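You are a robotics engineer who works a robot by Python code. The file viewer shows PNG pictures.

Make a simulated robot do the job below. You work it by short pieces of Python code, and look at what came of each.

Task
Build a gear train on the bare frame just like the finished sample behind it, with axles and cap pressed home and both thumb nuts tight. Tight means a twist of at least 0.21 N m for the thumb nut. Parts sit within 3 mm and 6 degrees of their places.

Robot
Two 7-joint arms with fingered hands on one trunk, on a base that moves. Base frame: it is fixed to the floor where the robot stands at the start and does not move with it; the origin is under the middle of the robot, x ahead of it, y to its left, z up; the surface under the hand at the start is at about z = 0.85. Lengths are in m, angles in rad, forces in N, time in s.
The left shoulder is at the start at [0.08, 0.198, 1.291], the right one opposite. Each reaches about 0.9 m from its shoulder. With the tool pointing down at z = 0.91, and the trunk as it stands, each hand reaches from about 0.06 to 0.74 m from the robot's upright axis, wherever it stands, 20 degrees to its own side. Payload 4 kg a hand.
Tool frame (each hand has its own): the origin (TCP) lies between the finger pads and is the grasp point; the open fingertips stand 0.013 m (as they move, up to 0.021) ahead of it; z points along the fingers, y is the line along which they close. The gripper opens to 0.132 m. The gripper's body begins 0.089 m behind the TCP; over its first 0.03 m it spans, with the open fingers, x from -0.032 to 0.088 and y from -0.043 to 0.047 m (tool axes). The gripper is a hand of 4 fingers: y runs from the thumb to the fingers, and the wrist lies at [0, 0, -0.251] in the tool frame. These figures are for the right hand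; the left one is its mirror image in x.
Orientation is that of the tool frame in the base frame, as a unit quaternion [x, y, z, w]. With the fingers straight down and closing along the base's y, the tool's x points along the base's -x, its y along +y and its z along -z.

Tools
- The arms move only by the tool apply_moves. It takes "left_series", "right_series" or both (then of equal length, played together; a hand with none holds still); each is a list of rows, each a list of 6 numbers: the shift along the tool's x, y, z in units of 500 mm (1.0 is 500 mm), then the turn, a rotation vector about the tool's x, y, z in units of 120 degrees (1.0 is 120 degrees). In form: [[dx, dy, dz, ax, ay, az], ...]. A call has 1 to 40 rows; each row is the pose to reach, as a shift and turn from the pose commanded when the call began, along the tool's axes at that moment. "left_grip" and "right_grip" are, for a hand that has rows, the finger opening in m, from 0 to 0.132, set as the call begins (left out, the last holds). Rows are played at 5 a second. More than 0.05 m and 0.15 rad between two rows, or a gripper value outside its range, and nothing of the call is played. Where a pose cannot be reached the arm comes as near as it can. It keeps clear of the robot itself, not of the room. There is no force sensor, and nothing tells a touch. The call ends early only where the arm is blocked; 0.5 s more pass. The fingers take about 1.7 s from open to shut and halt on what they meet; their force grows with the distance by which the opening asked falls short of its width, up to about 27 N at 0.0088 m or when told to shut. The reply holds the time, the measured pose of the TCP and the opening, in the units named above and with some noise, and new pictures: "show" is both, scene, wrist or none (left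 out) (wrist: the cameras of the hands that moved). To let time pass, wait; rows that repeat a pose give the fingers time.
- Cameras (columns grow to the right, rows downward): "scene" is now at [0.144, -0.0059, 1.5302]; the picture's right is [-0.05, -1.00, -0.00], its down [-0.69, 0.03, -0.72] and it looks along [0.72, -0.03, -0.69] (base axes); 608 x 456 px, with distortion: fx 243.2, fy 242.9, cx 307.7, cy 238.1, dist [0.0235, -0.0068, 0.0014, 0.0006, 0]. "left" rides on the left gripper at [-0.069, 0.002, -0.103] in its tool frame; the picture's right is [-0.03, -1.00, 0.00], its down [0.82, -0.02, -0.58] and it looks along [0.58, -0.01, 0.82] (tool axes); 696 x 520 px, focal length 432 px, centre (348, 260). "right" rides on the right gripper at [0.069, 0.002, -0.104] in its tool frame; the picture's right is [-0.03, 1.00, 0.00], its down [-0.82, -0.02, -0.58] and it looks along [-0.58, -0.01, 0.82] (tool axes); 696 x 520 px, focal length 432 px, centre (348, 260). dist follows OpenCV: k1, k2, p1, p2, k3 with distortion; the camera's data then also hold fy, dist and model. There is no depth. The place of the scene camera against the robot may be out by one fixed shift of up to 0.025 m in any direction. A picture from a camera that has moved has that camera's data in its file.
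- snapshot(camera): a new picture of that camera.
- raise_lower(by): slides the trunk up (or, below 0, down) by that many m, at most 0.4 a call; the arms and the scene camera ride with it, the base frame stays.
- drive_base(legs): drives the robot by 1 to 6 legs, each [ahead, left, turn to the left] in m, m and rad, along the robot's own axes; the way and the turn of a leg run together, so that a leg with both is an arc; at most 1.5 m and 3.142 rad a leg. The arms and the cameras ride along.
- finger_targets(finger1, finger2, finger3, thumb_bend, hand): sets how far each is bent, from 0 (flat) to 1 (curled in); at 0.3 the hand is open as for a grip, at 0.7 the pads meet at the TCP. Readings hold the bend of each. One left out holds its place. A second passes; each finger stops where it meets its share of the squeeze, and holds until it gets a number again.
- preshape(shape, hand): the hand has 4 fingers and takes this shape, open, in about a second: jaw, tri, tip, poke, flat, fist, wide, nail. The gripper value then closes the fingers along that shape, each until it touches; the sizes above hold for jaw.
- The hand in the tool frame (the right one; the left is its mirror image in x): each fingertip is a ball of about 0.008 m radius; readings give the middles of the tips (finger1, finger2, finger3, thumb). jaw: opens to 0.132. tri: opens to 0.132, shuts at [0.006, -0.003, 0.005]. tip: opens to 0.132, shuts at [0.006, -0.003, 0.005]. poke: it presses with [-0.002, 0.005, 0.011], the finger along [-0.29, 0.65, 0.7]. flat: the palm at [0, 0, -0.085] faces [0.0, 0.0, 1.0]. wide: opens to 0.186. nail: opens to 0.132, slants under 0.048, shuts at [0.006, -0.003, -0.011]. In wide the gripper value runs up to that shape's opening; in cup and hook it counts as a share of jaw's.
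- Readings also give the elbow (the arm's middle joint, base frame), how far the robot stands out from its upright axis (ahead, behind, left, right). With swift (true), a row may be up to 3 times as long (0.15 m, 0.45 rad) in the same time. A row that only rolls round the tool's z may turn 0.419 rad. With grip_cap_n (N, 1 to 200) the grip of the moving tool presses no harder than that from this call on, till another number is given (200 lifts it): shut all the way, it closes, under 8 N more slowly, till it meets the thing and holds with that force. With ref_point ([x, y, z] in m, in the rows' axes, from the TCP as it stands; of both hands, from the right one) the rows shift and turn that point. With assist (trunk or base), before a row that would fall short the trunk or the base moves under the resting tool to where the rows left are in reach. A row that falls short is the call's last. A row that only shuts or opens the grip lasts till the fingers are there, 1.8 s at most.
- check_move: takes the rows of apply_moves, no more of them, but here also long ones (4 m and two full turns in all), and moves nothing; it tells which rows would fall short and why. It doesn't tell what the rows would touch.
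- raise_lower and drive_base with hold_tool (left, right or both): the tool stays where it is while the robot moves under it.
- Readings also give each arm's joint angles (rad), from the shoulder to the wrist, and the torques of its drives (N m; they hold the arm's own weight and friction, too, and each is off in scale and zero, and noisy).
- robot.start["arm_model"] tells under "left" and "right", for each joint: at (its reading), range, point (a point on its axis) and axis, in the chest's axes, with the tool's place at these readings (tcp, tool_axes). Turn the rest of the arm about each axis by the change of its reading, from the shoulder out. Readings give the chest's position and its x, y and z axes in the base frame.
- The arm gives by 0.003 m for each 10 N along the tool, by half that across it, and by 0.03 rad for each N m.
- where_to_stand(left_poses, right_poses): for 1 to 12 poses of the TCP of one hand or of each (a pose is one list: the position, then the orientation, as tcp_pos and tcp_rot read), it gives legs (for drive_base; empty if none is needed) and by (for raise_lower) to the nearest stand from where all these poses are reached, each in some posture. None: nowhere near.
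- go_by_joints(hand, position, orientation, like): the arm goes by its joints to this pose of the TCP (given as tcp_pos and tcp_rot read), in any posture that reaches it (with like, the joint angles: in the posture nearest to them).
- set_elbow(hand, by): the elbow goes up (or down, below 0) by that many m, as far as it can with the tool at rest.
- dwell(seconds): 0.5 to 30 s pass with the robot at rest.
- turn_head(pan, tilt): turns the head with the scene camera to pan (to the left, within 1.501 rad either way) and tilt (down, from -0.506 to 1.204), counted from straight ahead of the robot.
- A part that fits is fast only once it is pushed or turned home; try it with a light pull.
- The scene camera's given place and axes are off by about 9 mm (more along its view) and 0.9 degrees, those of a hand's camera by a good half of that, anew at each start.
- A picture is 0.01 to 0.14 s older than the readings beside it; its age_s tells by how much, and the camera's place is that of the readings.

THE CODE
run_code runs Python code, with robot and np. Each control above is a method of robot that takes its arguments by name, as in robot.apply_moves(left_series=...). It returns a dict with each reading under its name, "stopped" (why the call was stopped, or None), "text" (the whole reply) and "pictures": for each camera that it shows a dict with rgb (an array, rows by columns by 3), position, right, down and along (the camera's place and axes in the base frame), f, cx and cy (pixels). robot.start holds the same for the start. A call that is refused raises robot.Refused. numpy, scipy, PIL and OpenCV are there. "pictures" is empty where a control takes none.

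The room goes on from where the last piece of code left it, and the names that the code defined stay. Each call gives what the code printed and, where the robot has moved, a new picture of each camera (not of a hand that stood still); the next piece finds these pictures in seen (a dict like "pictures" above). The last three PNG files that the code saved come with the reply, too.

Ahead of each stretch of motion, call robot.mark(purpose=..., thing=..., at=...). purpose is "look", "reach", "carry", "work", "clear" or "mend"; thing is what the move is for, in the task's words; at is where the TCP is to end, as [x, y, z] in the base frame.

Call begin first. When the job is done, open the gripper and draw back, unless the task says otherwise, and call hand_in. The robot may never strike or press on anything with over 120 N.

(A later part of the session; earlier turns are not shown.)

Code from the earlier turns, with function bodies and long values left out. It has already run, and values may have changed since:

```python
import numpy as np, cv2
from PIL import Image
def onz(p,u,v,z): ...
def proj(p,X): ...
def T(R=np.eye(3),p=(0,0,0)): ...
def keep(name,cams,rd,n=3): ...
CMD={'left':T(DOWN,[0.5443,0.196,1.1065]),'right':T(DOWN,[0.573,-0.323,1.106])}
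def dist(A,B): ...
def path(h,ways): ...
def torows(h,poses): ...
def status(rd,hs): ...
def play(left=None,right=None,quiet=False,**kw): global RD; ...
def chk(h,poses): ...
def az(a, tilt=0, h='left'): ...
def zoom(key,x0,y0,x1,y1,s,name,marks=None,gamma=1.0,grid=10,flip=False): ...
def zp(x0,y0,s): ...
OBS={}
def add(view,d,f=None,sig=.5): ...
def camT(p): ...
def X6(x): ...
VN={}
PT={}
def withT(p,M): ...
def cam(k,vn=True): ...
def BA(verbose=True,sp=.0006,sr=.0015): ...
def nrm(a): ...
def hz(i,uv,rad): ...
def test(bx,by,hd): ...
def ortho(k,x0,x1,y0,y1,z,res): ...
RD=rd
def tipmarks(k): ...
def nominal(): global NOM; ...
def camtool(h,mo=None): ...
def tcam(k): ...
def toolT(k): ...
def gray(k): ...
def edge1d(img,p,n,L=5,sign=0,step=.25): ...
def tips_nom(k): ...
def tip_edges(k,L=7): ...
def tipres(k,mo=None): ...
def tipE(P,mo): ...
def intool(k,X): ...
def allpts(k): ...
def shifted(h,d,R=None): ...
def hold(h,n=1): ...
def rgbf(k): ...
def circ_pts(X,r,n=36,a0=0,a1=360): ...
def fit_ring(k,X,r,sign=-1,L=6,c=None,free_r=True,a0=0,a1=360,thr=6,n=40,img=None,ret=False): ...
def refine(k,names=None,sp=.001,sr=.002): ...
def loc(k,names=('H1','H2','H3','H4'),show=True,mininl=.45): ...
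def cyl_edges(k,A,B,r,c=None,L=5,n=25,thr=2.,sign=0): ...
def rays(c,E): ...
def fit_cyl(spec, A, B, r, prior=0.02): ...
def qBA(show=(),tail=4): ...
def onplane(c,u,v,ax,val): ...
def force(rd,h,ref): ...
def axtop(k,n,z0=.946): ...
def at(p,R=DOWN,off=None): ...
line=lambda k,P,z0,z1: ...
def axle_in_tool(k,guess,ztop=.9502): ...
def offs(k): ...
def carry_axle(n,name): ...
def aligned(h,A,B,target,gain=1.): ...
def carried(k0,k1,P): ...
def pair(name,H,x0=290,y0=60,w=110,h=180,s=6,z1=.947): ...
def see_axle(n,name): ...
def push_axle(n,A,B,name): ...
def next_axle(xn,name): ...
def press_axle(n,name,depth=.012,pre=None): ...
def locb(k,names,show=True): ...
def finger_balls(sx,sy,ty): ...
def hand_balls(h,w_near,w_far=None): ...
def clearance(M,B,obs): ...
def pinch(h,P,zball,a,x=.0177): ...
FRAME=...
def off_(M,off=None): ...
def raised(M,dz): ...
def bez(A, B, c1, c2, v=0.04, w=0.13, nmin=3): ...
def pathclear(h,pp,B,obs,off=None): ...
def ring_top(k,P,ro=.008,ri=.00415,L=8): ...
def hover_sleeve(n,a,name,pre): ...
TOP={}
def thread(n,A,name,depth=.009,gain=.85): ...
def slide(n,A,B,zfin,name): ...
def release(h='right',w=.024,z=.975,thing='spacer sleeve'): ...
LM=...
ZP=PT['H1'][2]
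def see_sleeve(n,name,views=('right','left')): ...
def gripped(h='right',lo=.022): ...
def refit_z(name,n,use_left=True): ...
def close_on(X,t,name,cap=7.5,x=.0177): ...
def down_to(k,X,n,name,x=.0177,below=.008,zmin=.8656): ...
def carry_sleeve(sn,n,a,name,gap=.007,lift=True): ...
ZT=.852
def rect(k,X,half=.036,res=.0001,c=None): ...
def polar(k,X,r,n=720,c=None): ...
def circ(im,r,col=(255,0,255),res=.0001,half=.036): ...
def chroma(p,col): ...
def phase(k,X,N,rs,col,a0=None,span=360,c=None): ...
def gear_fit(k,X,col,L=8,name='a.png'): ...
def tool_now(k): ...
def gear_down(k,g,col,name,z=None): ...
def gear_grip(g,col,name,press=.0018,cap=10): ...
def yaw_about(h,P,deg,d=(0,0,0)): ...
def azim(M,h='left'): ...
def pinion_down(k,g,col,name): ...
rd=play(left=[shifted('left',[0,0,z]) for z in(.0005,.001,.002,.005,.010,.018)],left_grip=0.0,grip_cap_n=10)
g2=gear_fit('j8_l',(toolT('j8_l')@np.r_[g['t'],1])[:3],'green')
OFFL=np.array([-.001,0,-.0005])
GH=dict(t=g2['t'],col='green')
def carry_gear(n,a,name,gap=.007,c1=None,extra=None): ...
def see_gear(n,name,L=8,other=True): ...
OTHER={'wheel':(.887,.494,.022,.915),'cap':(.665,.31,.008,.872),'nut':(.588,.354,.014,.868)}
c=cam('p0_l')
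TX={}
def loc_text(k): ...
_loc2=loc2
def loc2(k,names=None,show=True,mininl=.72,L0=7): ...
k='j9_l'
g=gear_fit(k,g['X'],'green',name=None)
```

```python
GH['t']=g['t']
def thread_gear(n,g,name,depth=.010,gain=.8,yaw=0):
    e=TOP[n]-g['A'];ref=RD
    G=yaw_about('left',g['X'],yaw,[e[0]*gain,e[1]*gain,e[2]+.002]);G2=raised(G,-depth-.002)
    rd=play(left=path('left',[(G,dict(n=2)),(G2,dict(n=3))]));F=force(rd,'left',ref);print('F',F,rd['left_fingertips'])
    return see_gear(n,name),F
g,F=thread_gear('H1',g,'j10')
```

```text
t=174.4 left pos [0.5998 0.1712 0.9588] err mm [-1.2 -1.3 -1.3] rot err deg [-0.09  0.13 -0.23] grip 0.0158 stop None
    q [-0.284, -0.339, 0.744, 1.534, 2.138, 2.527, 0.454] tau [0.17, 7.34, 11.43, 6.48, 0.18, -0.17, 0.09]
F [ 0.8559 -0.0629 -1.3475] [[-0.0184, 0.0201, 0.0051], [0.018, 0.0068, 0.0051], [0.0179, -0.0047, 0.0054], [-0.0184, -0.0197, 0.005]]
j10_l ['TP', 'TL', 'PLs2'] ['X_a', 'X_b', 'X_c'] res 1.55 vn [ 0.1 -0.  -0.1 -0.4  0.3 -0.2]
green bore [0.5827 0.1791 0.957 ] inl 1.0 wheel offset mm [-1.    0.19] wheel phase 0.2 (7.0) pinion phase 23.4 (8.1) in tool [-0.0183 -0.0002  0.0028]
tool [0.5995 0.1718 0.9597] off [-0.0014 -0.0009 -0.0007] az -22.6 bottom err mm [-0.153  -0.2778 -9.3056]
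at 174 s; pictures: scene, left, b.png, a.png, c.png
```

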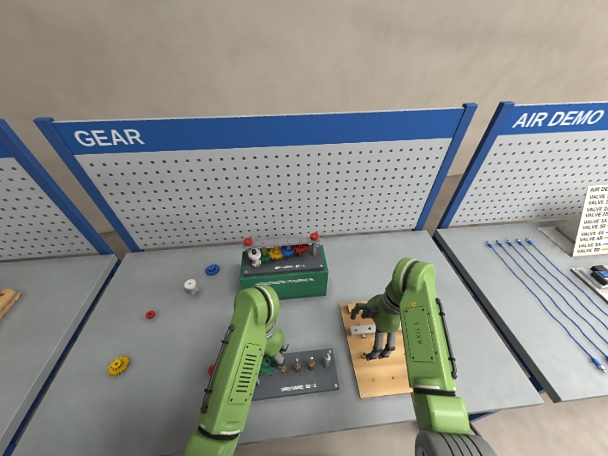

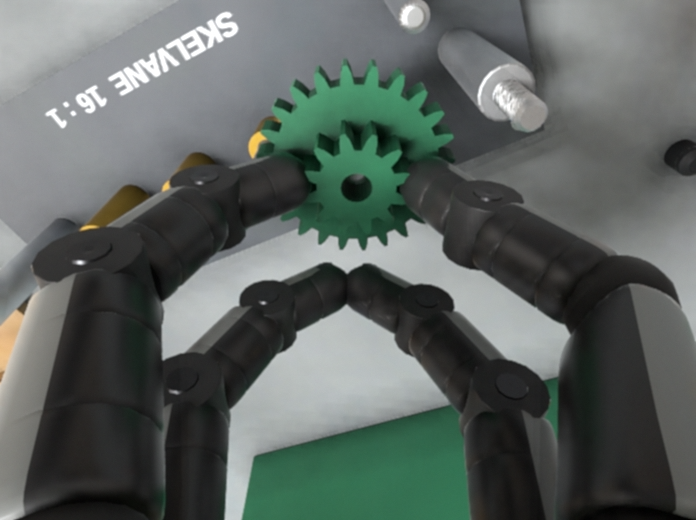

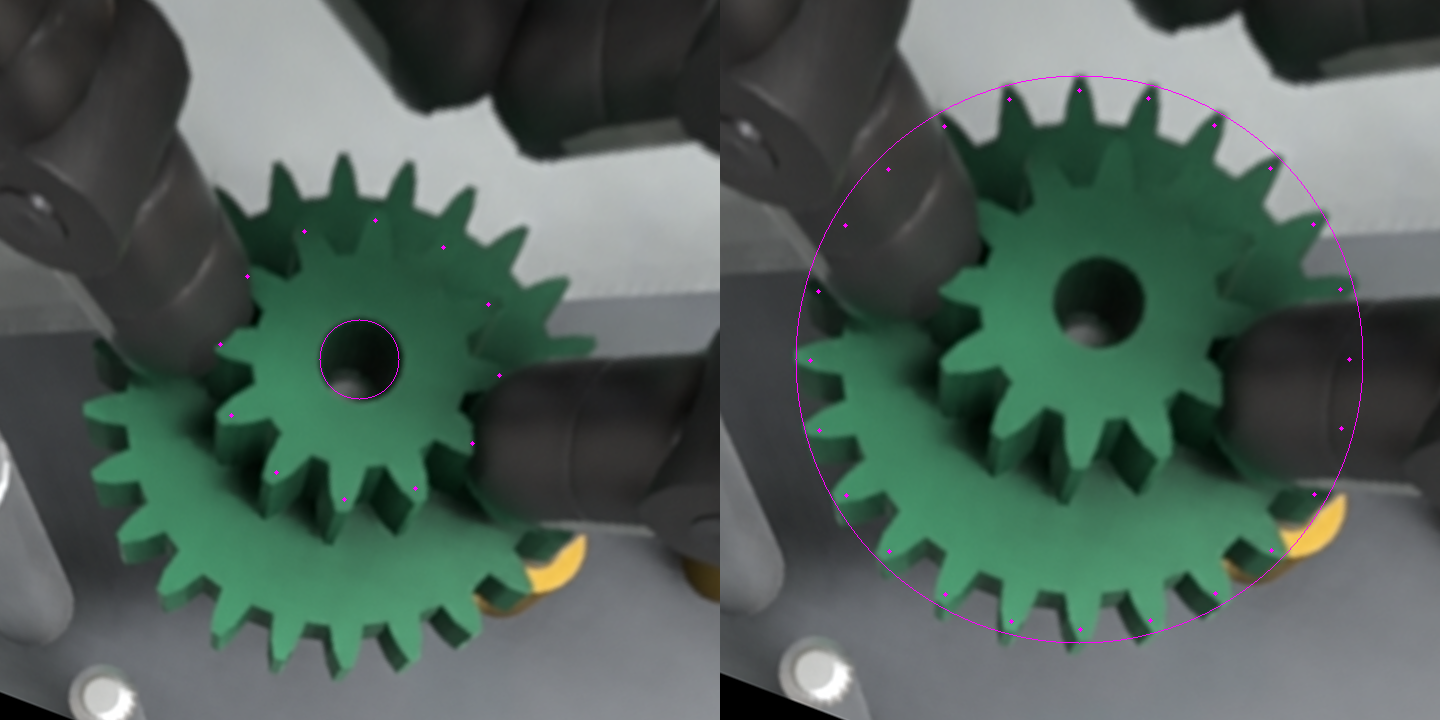

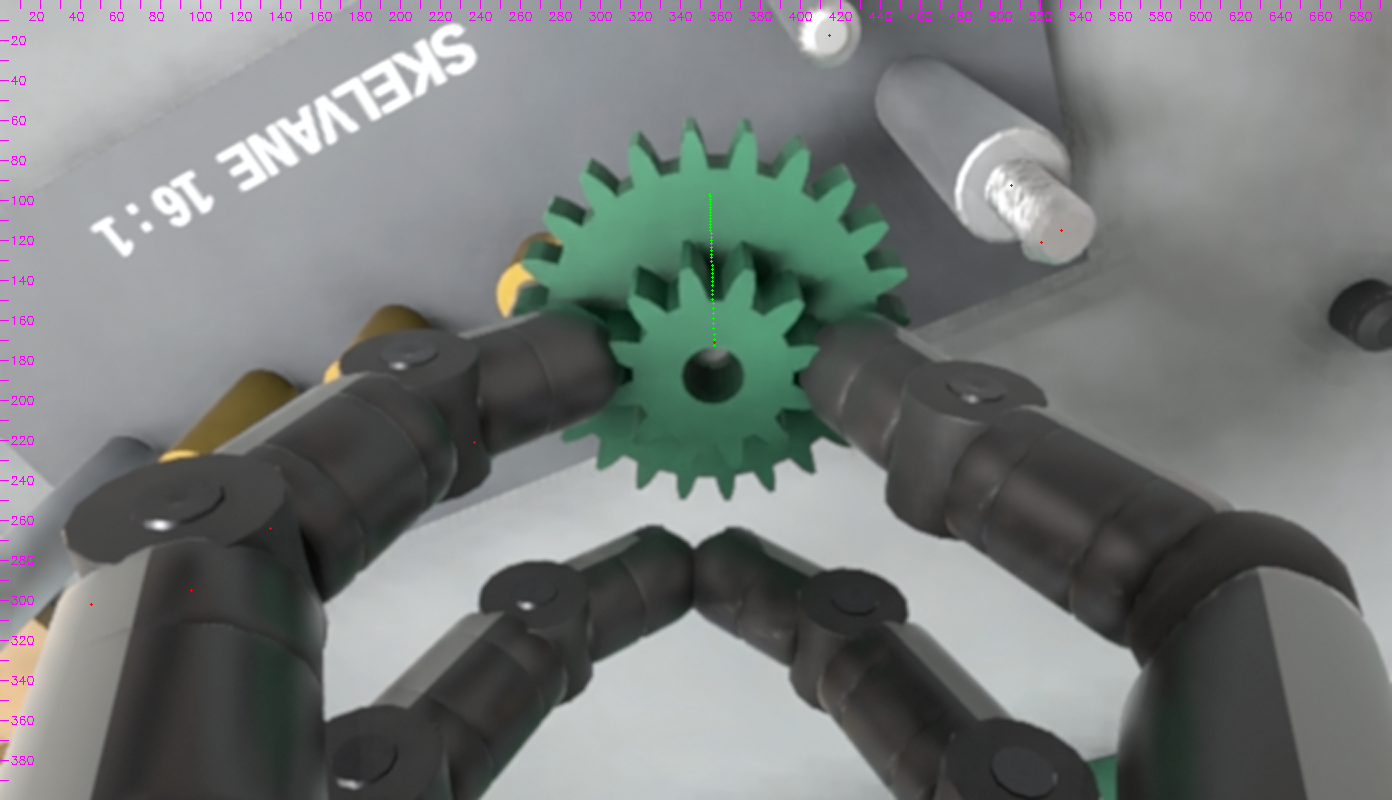

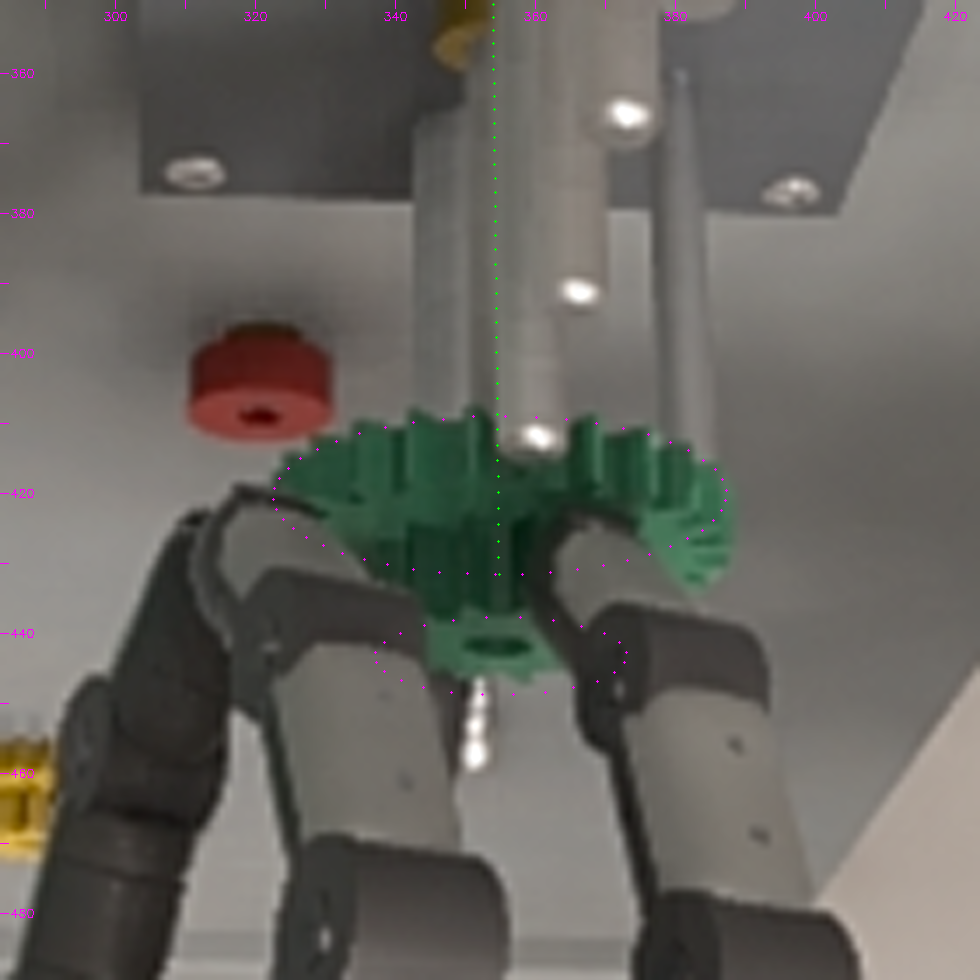

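```python
def phases_at(k,n,col,zbot,name='b.png',span=200):
    X=np.r_[TOP[n][:2],zbot+.019];W=np.r_[TOP[n][:2],zbot+.008];c=cam(k);a0=np.degrees(np.arctan2(*(c['position']-X)[1::-1]))
    pw,sw=phase(k,W,24,(.0255,.0265),col,a0,span);pp_,sp_=phase(k,X,12,(.012,.013,.014),col,a0,span)
    im=rect(k,X);im2=rect(k,W)
    for i in range(12): t=np.radians(pp_+30*i);cv2.circle(im,(int(360-140*np.sin(t)),int(360-140*np.cos(t))),2,(255,0,255),-1)
    for i in range(24): t=np.radians(pw+15*i);cv2.circle(im2,(int(360-270*np.sin(t)),int(360-270*np.cos(t))),2,(255,0,255),-1)
    circ(im,.0153);circ(im2,.0284);Image.fromarray(np.hstack([im,im2])).save(name)
    print(col,'wheel phase %.1f (%.1f) pinion phase %.1f (%.1f)'%(pw,sw,pp_,sp_));return pw,pp_
def slide_gear(n,g,zfin,name,yaw=0,v=.013):
    ref=RD;e=TOP[n]-g['X'];dz=zfin-g['A'][2]
    G=yaw_about('left',g['X'],yaw,[e[0]*.7,e[1]*.7,dz])
    ways=[(raised(G,.004),dict(v=v)),(G,dict(n=1))] if dz<-.008 else [(G,dict(n=2))]
    rd=play(left=path('left',ways));F=force(rd,'left',ref);print('F',F,rd['left_fingertips'])
    keep(name,['left','right'],RD,n=4);k=name+'_l';loc2(k,[m for m in LM if m!='T'+n[1]],mininl=.7);M=toolT(k);X=(M@np.r_[GH['t'],1])[:3]
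    g=dict(X=X,A=X+M[:3,2]*.019);print('bottom',g['A'],'xy err',(X-TOP[n])[:2]*1000,'az',round(azim(M),1));g['pw'],g['pp']=phases_at(k,n,GH['col'],g['A'][2])
    zoom(name+'_r',290,230,430,440,5,'c.png',gamma=.8);return g,F
g,F=slide_gear('H1',g,ZP+.0103,'j11')
```

```text
t=176.1 left pos [0.5992 0.172  0.8982] err mm [-1.9 -0.7 -0.4] rot err deg [ 0.09 -0.13  0.13] grip 0.0159 stop None
    q [-0.284, -0.265, 0.525, 1.534, 2.335, 2.246, 0.66] tau [-0.84, 7.17, 9.6, 6.65, 0.02, -0.25, 0.06]
F [-0.9475  1.9654  3.5699] [[-0.0184, 0.0201, 0.0051], [0.018, 0.0068, 0.0051], [0.0179, -0.0047, 0.0054], [-0.0187, -0.0206, 0.0042]]
j11_l ['TP', 'PLs2'] ['X_a', 'X_b'] res 2.03 vn [ 0.4 -1.4 -0.5  0.7 -1.5 -2.6]
bottom [0.5821 0.1798 0.877 ] xy err [-0.6224  0.4732] az -22.3
green wheel phase 0.4 (6.8) pinion phase 23.3 (5.8)
at 176 s; pictures: scene, left, b.png, c.png
```

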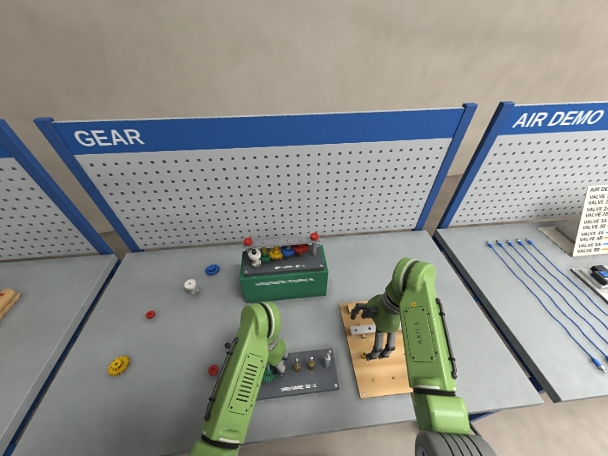

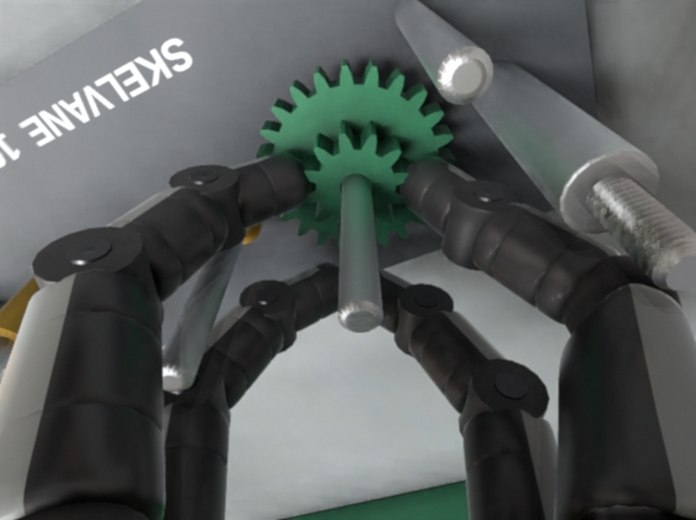

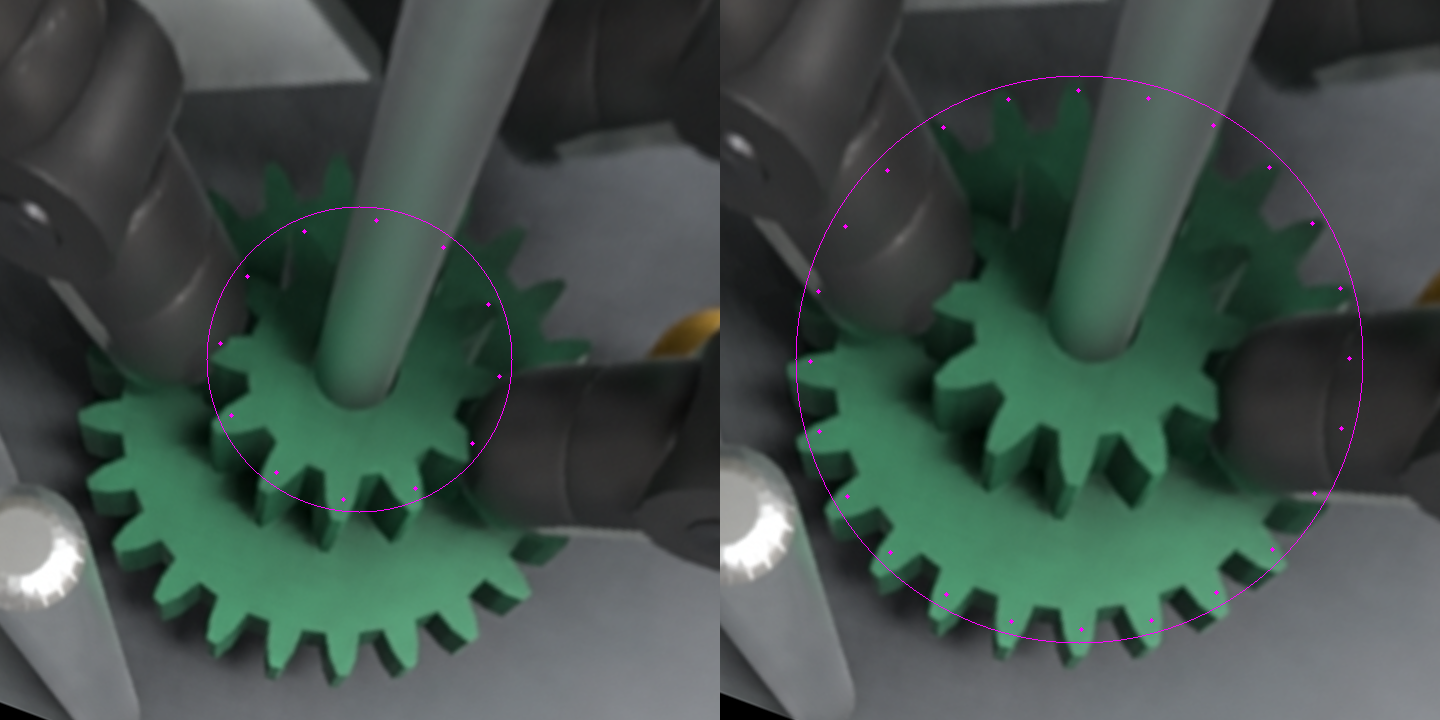

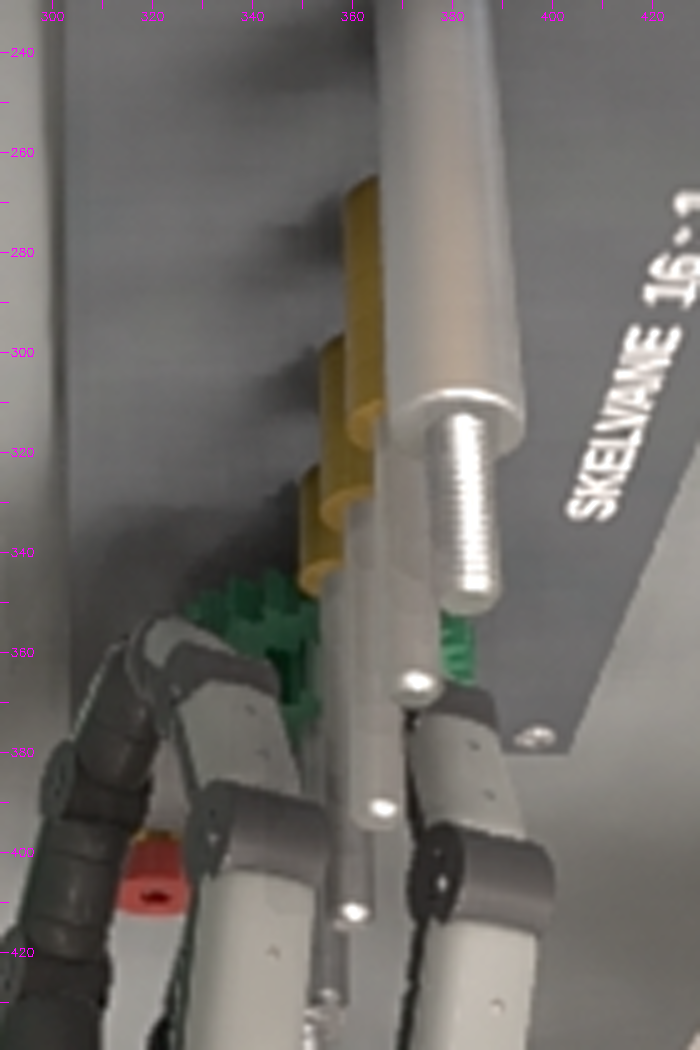

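```python
keep('k0',['scene','left','right'],RD)
zoom('k0_s',0,0,608,456,2,'a.png')
zoom('k0_l',0,0,696,520,1,'b.png',grid=0)
zoom('k0_r',0,0,696,520,1,'c.png',grid=0)
print({k:v for k,v in RD.items() if k not in('pictures','text','arm_model')})
print({k:np.round(v,4).tolist() for k,v in PT.items()})
```

```text
{'stopped': None, 'time': 176.1, 'left_tcp_pos': [0.5992, 0.172, 0.8982], 'left_tcp_rot': [0.981, -0.194, 0.001, -0.001], 'left_grip_width': 0.0159, 'left_shape': 'jaw', 'left_bend': [0.63, 0.7, 0.71, 0.63], 'left_fingertips': [[-0.0184, 0.0201, 0.0051], [0.018, 0.0068, 0.0051], [0.0179, -0.0047, 0.0054], [-0.0187, -0.0206, 0.0042]], 'left_joint angles': [-0.284, -0.265, 0.525, 1.534, 2.335, 2.246, 0.66], 'left_joint torques': [-0.84, 7.17, 9.6, 6.65, 0.02, -0.25, 0.06], 'left_elbow': [0.3037, 0.2596, 1.1221], 'right_tcp_pos': [0.6313, -0.1019, 0.9857], 'right_tcp_rot': [0.759, -0.638, -0.101, -0.084], 'right_grip_width': 0.0985, 'right_shape': 'tip', 'right_bend': [0.4, 0.4, 0.4, 0.41], 'right_fingertips': [[0.0184, 0.0565, 0.0064], [-0.018, 0.0566, 0.0053], [-0.0184, -0.0583, 0.0063], [0.0183, -0.0585, 0.0049]], 'right_joint angles': [0.101, -0.417, 1.133, 1.145, 2.438, 2.485, -1.162], 'right_joint torques': [0.42, 7.4, 11.56, 4.51, 0.15, 0.08, -0.19], 'right_elbow': [0.3399, -0.1342, 1.1737], "left joints allow a turn about the tool's z of": [3.84, -2.269], 'trunk travel left (down, up)': [-0.841, -0.001], 'robot x, y, heading': [0.1913, 0.0704, 0.002], 'stands out': [0.522, 0.275, 0.282, 0.296], 'chest position': [0.1945, 0.0692, 1.4327], 'chest axes': [[1.0, -0.0001, -0.0015], [0.0001, 1.0, 0.0003], [0.0015, -0.0003, 1.0]], 'head pan, tilt': [-0.049, 0.761]}
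{'B0': [0.6956, -0.0972, 0.8785], 'B1': [0.6985, -0.1438, 0.8785], 'B2': [0.7009, -0.1845, 0.8785], 'B3': [0.7035, -0.2257, 0.8785], 'B4': [0.7059, -0.2665, 0.8785], 'B5': [0.7091, -0.3129, 0.8785], 'Bbl': [0.7983, -0.0692, 0.859], 'Bbr': [0.8149, -0.3283, 0.859], 'Bfl': [0.5194, -0.0862, 0.859], 'Bfr': [0.5359, -0.3457, 0.859], 'Fbr': [0.6353, -0.0053, 0.8664], 'Ffl': [0.5257, 0.2404, 0.8664], 'Ffr': [0.5414, -0.0112, 0.8663], 'H1': [0.5827, 0.1793, 0.8662], 'H2': [0.5853, 0.1384, 0.8662], 'H3': [0.5879, 0.0975, 0.8662], 'H4': [0.5905, 0.0566, 0.8662], 'PIN': [0.5517, 0.2064, 0.937], 'PL': [0.5797, 0.2257, 0.9576], 'PLs': [0.5797, 0.2258, 0.9353], 'PR': [0.5931, 0.01, 0.9576], 'PRs': [0.5933, 0.0098, 0.9353], 'Sa': [0.5504, -0.3082, 0.868], 'Sb': [0.5864, -0.2999, 0.8884], 'Sc': [0.6571, -0.3057, 0.8683], 'Sd': [0.5595, -0.2441, 0.8987], 'Se': [0.5557, -0.1842, 0.8982], 'Sf': [0.5526, -0.1233, 0.8784], 'Sg': [0.6315, -0.1562, 0.8884], 'Sh': [0.6178, -0.108, 0.8783], 'X1': [0.7758, -0.1108, 0.9502], 'X2': [0.7796, -0.1707, 0.9502], 'X3': [0.783, -0.2304, 0.9502], 'X4': [0.7868, -0.2901, 0.9502], 'Fbl': [0.6196, 0.2462, 0.8664], 'K1': [0.7759, -0.1106, 0.881], 'K2': [0.7797, -0.1704, 0.881], 'K3': [0.7835, -0.2301, 0.881], 'K4': [0.7871, -0.2899, 0.881], 'T1': [0.5828, 0.1794, 0.9461], 'T2': [0.5851, 0.1384, 0.9461], 'T3': [0.5878, 0.0977, 0.9461], 'T4': [0.5905, 0.0568, 0.9461], 'TP': [0.5522, 0.2066, 0.9361], 'TL': [0.5798, 0.2258, 0.956], 'TR': [0.5934, 0.0102, 0.956], 'X_a': [0.5381, 0.1315, 0.8662], 'X_b': [0.5404, 0.096, 0.8662], 'X_c': [0.5426, 0.0602, 0.8662], 'PLs2': [0.5797, 0.2258, 0.9353], 'PRs2': [0.5934, 0.0102, 0.9353]}
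at 176 s; pictures: a.png, b.png, c.png
```

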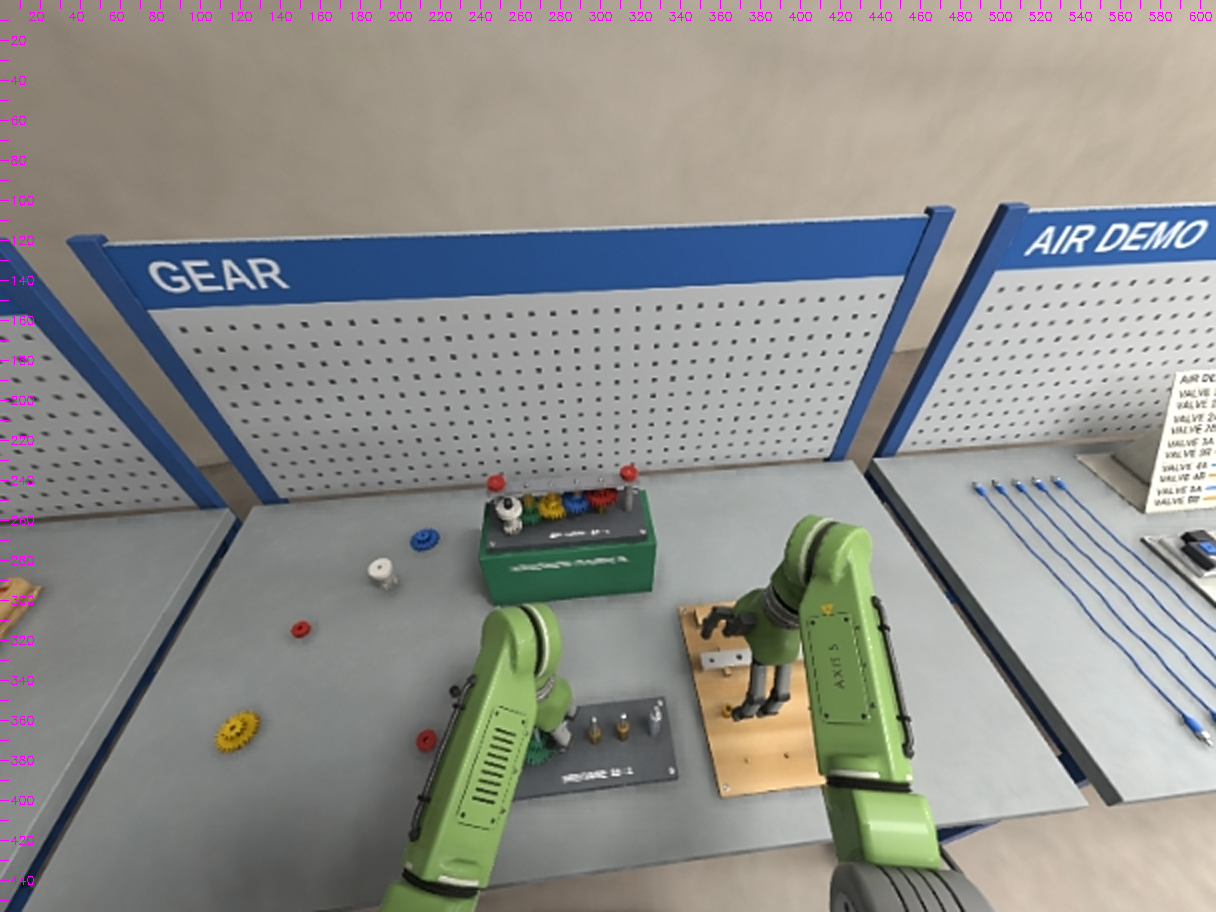

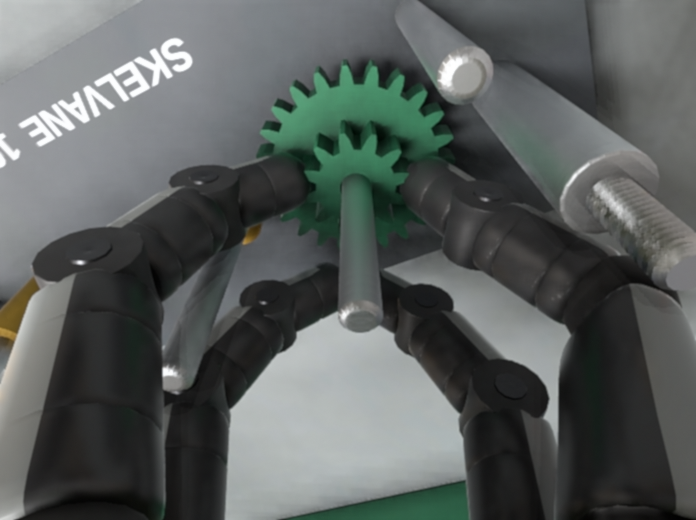

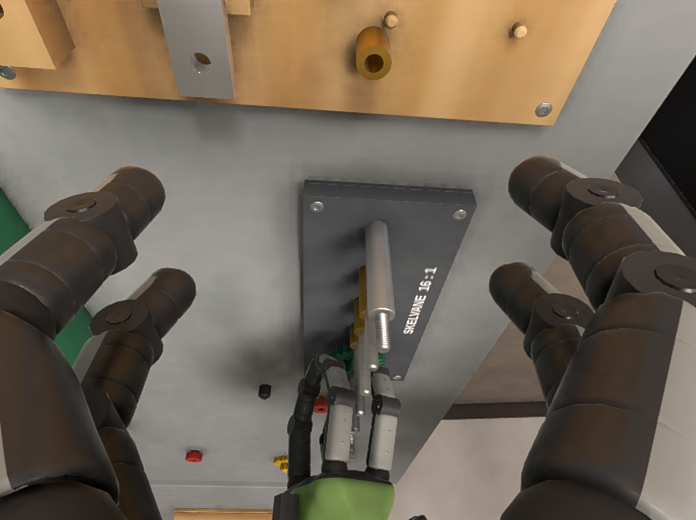

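```python
obs={k:v for k,v in FRAME.items() if k!='s1'}
M=CMD['left'].copy();M[:3,3]+=OFFL
print(M[:3,3],azim(M))
for w in (.026,.030,.034,.038):
    print(w,[clearance(raised(M,dz),hand_balls('left',w),obs) for dz in (0,.01,.02,.03,.04,.05,.06)])
# yellow position from the scene picture
c=cam('k0_s');print(onz(c,118.5,363.5,ZT+.019),onz(c,118.5,365.5,ZT+.008), 'blue',onz(c,212.5,268.5,ZT+.019))
zoom('k0_s',95,340,145,390,14,'a.png')
for a in (-21,9,39,69):
    G=pinch('left',(0.630,0.646),.868,a);print(a,G[:3,3]);chk('left',[raised(CMD['left'],.08),raised(G,.1),G])
```

```text
[0.6001 0.1727 0.8981] -22.5
0.026 [(0.0036, 'PL'), (0.0036, 'PL'), (0.004, 'PL'), (0.0043, 'H2'), (0.0052, 'H2'), (0.0083, 'H2'), (0.0096, 'H1')]
0.03 [(0.0036, 'PL'), (0.0036, 'PL'), (0.0038, 'PL'), (0.0044, 'H2'), (0.005, 'H2'), (0.0076, 'H2'), (0.0111, 'PLst')]
0.034 [(0.0036, 'PL'), (0.0036, 'PL'), (0.0037, 'PL'), (0.0047, 'H2'), (0.004900000000000001, 'H2'), (0.007, 'H2'), (0.0105, 'PLst')]
0.038 [(0.0038, 'PL'), (0.0038, 'PL'), (0.0038, 'PL'), (0.0046, 'PL'), (0.004900000000000001, 'H2'), (0.0065, 'H2'), (0.0099, 'PLst')]
[0.6299 0.639  0.871 ] [0.6281 0.6439 0.86  ] blue [0.9843 0.4423 0.871 ]
-21 [0.6465 0.6397 0.873 ]
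every row is in reach
left fingertips at the last pose, as now bent (base frame): [[0.621, 0.627, 0.867], [0.66, 0.626, 0.868], [0.664, 0.637, 0.868], [0.635, 0.665, 0.867]]
9 [0.6475 0.6488 0.873 ]
every row is in reach
left fingertips at the last pose, as now bent (base frame): [[0.632, 0.626, 0.867], [0.665, 0.644, 0.868], [0.663, 0.656, 0.868], [0.624, 0.665, 0.867]]
39 [0.6438 0.6571 0.873 ]
every row is in reach
left fingertips at the last pose, as now bent (base frame): [[0.641, 0.63, 0.867], [0.661, 0.662, 0.868], [0.653, 0.672, 0.868], [0.615, 0.66, 0.867]]
69 [0.6363 0.6625 0.873 ]
every row is in reach
left fingertips at the last pose, as now bent (base frame): [[0.647, 0.638, 0.867], [0.648, 0.676, 0.868], [0.637, 0.681, 0.867], [0.61, 0.651, 0.867]]
at 176 s; pictures: scene, a.png
```

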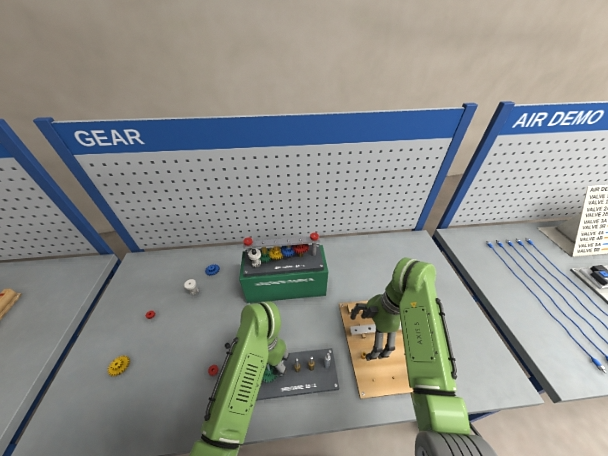

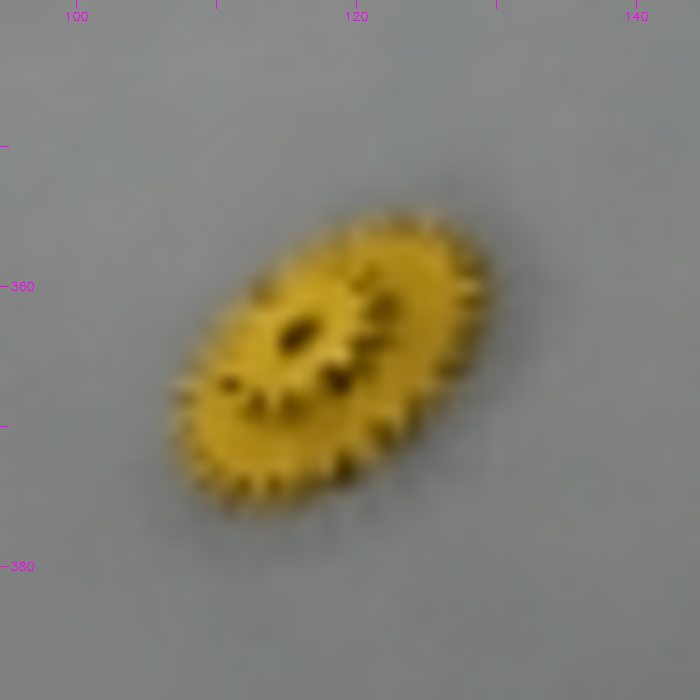

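```python
release('left',w=.034,z=.975,thing='green gear')
FRAME['g1']=(TOP['H1'][0],TOP['H1'][1],.0284,ZP+.018);FRAME['p1']=(TOP['H1'][0],TOP['H1'][1],.0153,ZP+.029)
keep('k1',['left'],RD);k='k1_l';loc2(k,mininl=.7);PH={1:phases_at(k,'H1','green',ZP+.010)}
o=fit_ring(k,np.r_[TOP['H1'][:2],ZP+.029],.0153,sign=0,L=3,thr=3)
zoom(k,0,0,696,520,2,'a.png',marks=[(proj(cam(k),circ_pts(np.r_[TOP['H1'][:2],ZP+.029],.0153,48)),(255,0,255)),(proj(cam(k),circ_pts(np.r_[TOP['H1'][:2],ZP+.018],.0284,48)),(255,0,255))],gamma=.8)
Y=np.array([.630,.646,ZT+.019])
G=off_(pinch('left',Y,.905,-15),OFFL);robot.mark(purpose='reach',thing='yellow gear',at=list(G[:3,3]-[0,0,.035]))
d=G[:3,3]-CMD['left'][:3,3]
pp=bez(CMD['left'],G,[0,.03,.05],[0,-.05,.13],v=.045)
print(pathclear('left',pp,hand_balls('left',.05),{**FRAME,**OTHER},OFFL));chk('left',pp);print([np.round(p[:3,3],3).tolist() for p in pp])
```

```text
k1_l ['T1', 'TP', 'TL', 'PLs2'] ['X_a', 'X_b', 'X_c'] res 1.33 vn [-0.8 -0.3 -0.5 -1.1  0.9 -1.8]
green wheel phase 0.7 (11.0) pinion phase 24.1 (8.3)
(0.014199999999999999, 'PLst', 0)
every row is in reach
left fingertips at the last pose, as now bent (base frame): [[0.623, 0.621, 0.905], [0.658, 0.612, 0.905], [0.671, 0.66, 0.905], [0.635, 0.67, 0.905]]
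[[0.602, 0.193, 0.989], [0.607, 0.234, 1.001], [0.611, 0.275, 1.007], [0.616, 0.317, 1.011], [0.62, 0.359, 1.012], [0.625, 0.401, 1.01], [0.629, 0.443, 1.006], [0.634, 0.485, 1.0], [0.638, 0.526, 0.991], [0.642, 0.566, 0.977], [0.646, 0.603, 0.957], [0.648, 0.633, 0.927], [0.648, 0.641, 0.91]]
at 178 s; pictures: scene, left, b.png, a.png
```

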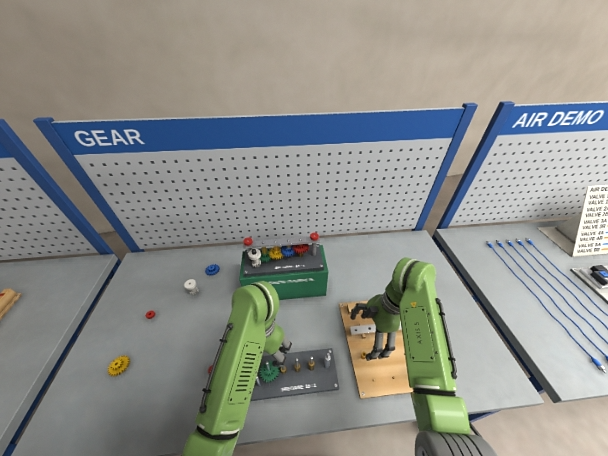

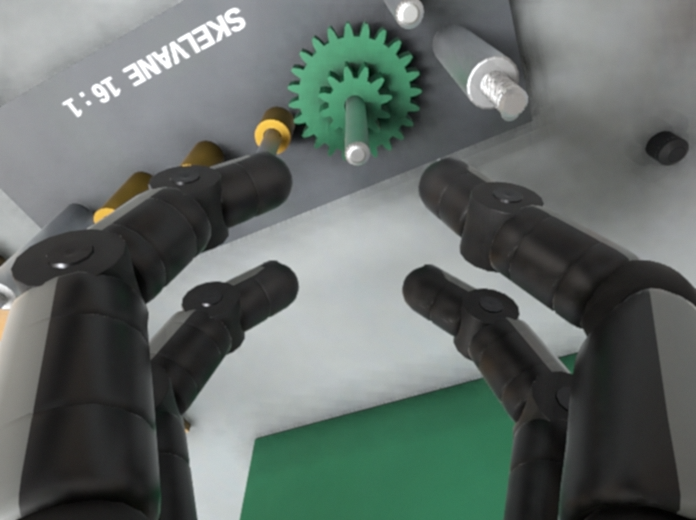

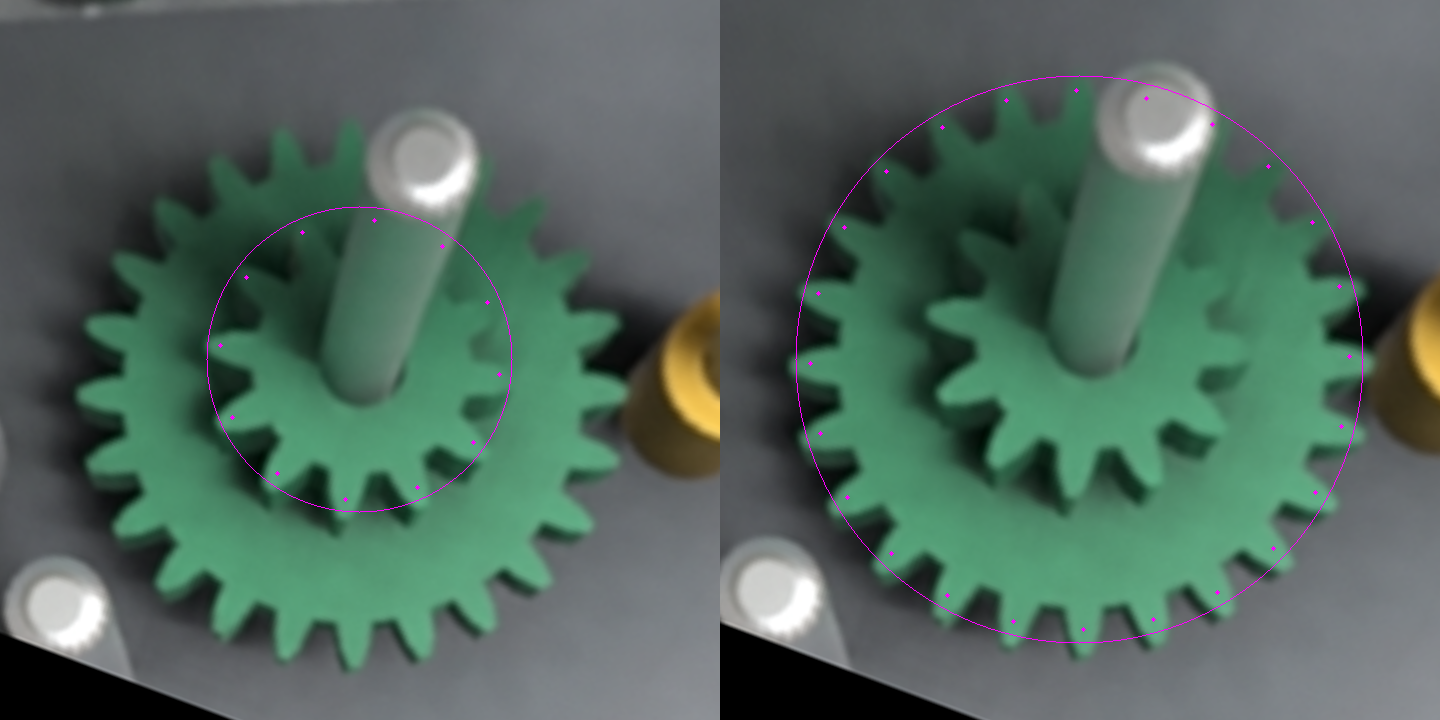

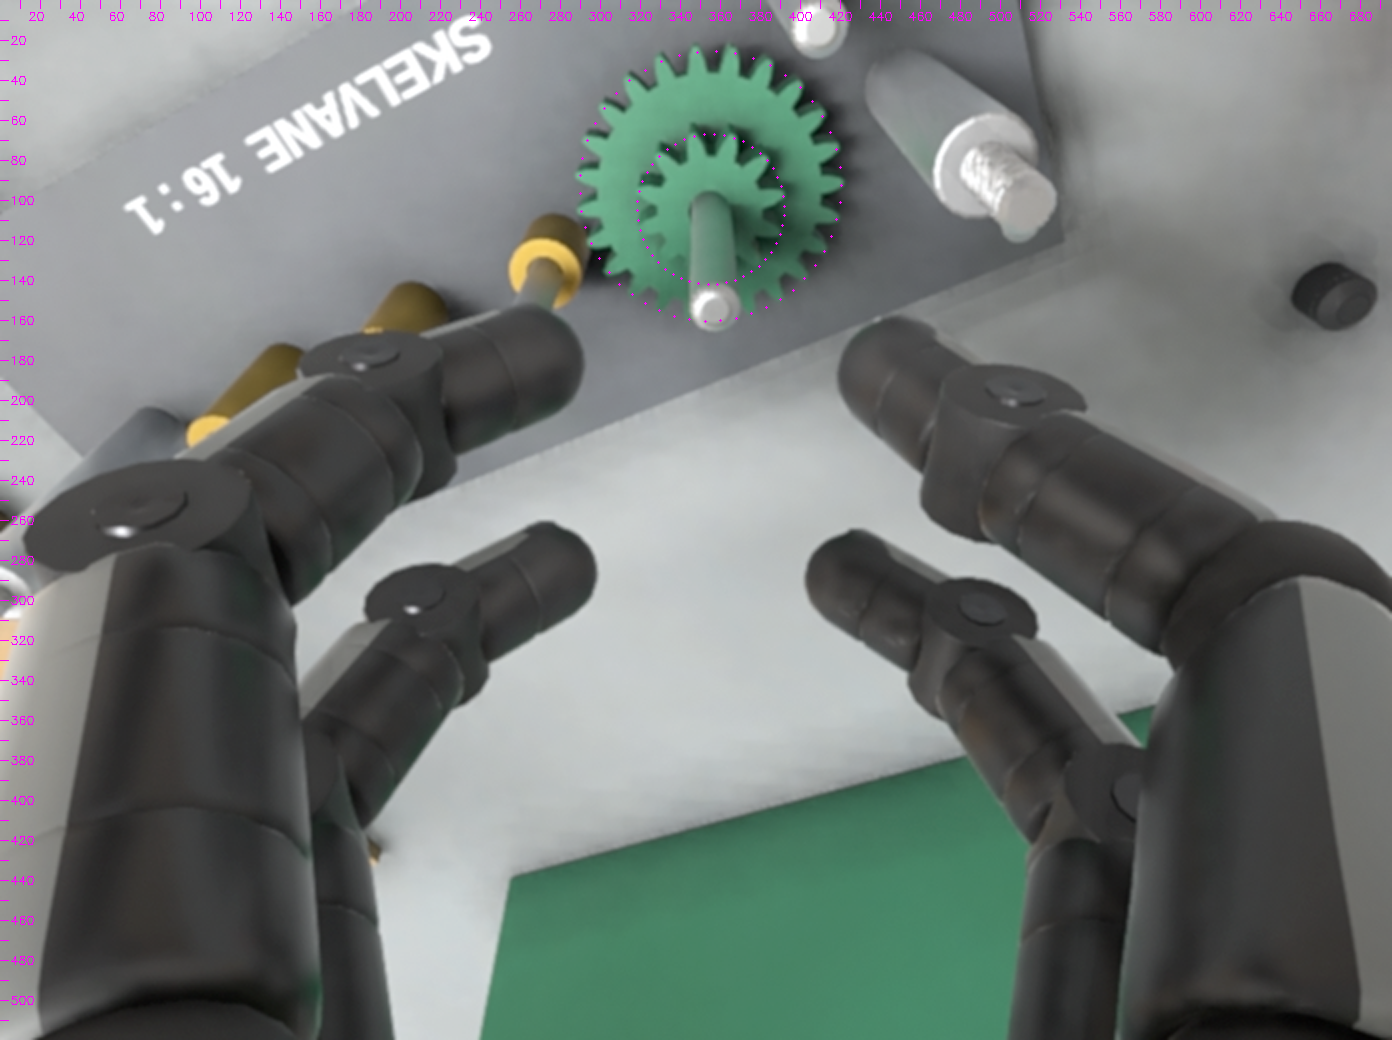

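```python
rd=play(left=pp,left_grip=.05)
keep('k2',['left','right','scene'],RD);k='k2_l'
zoom(k,0,0,696,520,2,'a.png',marks=[(proj(cam(k),circ_pts(Y,.0153,24)),(255,0,255))],gamma=.9)
kr='k2_r';loc2(kr,mininl=.6);cr=cam(kr);A=np.r_[TOP['H1'][:2],ZP+.010]
zoom(kr,300,220,420,420,6,'c.png',marks=[(proj(cr,circ_pts(A+[0,0,.008],.0284,48)),(255,0,255)),(proj(cr,circ_pts(A+[0,0,.019],.0153,24)),(255,0,255))],gamma=.8)
```

```text
t=181.8 left pos [0.6469 0.642  0.9103] err mm [-1.2  0.6 -0.2] rot err deg [-0.14 -0.21 -0.17] grip 0.05 stop None
    q [0.787, 0.438, 0.419, 0.714, 2.532, 1.906, -0.094] tau [-0.5, 16.12, 13.22, 6.32, -0.06, -0.23, 0.07]
k2_r ['Ffr', 'Fbr'] ['X_a', 'X_b', 'X_c'] res 0.25 vn [-0.4  0.8  0.3 -0.1 -0.7 -0.1]
at 182 s; pictures: scene, left, a.png, c.png
```

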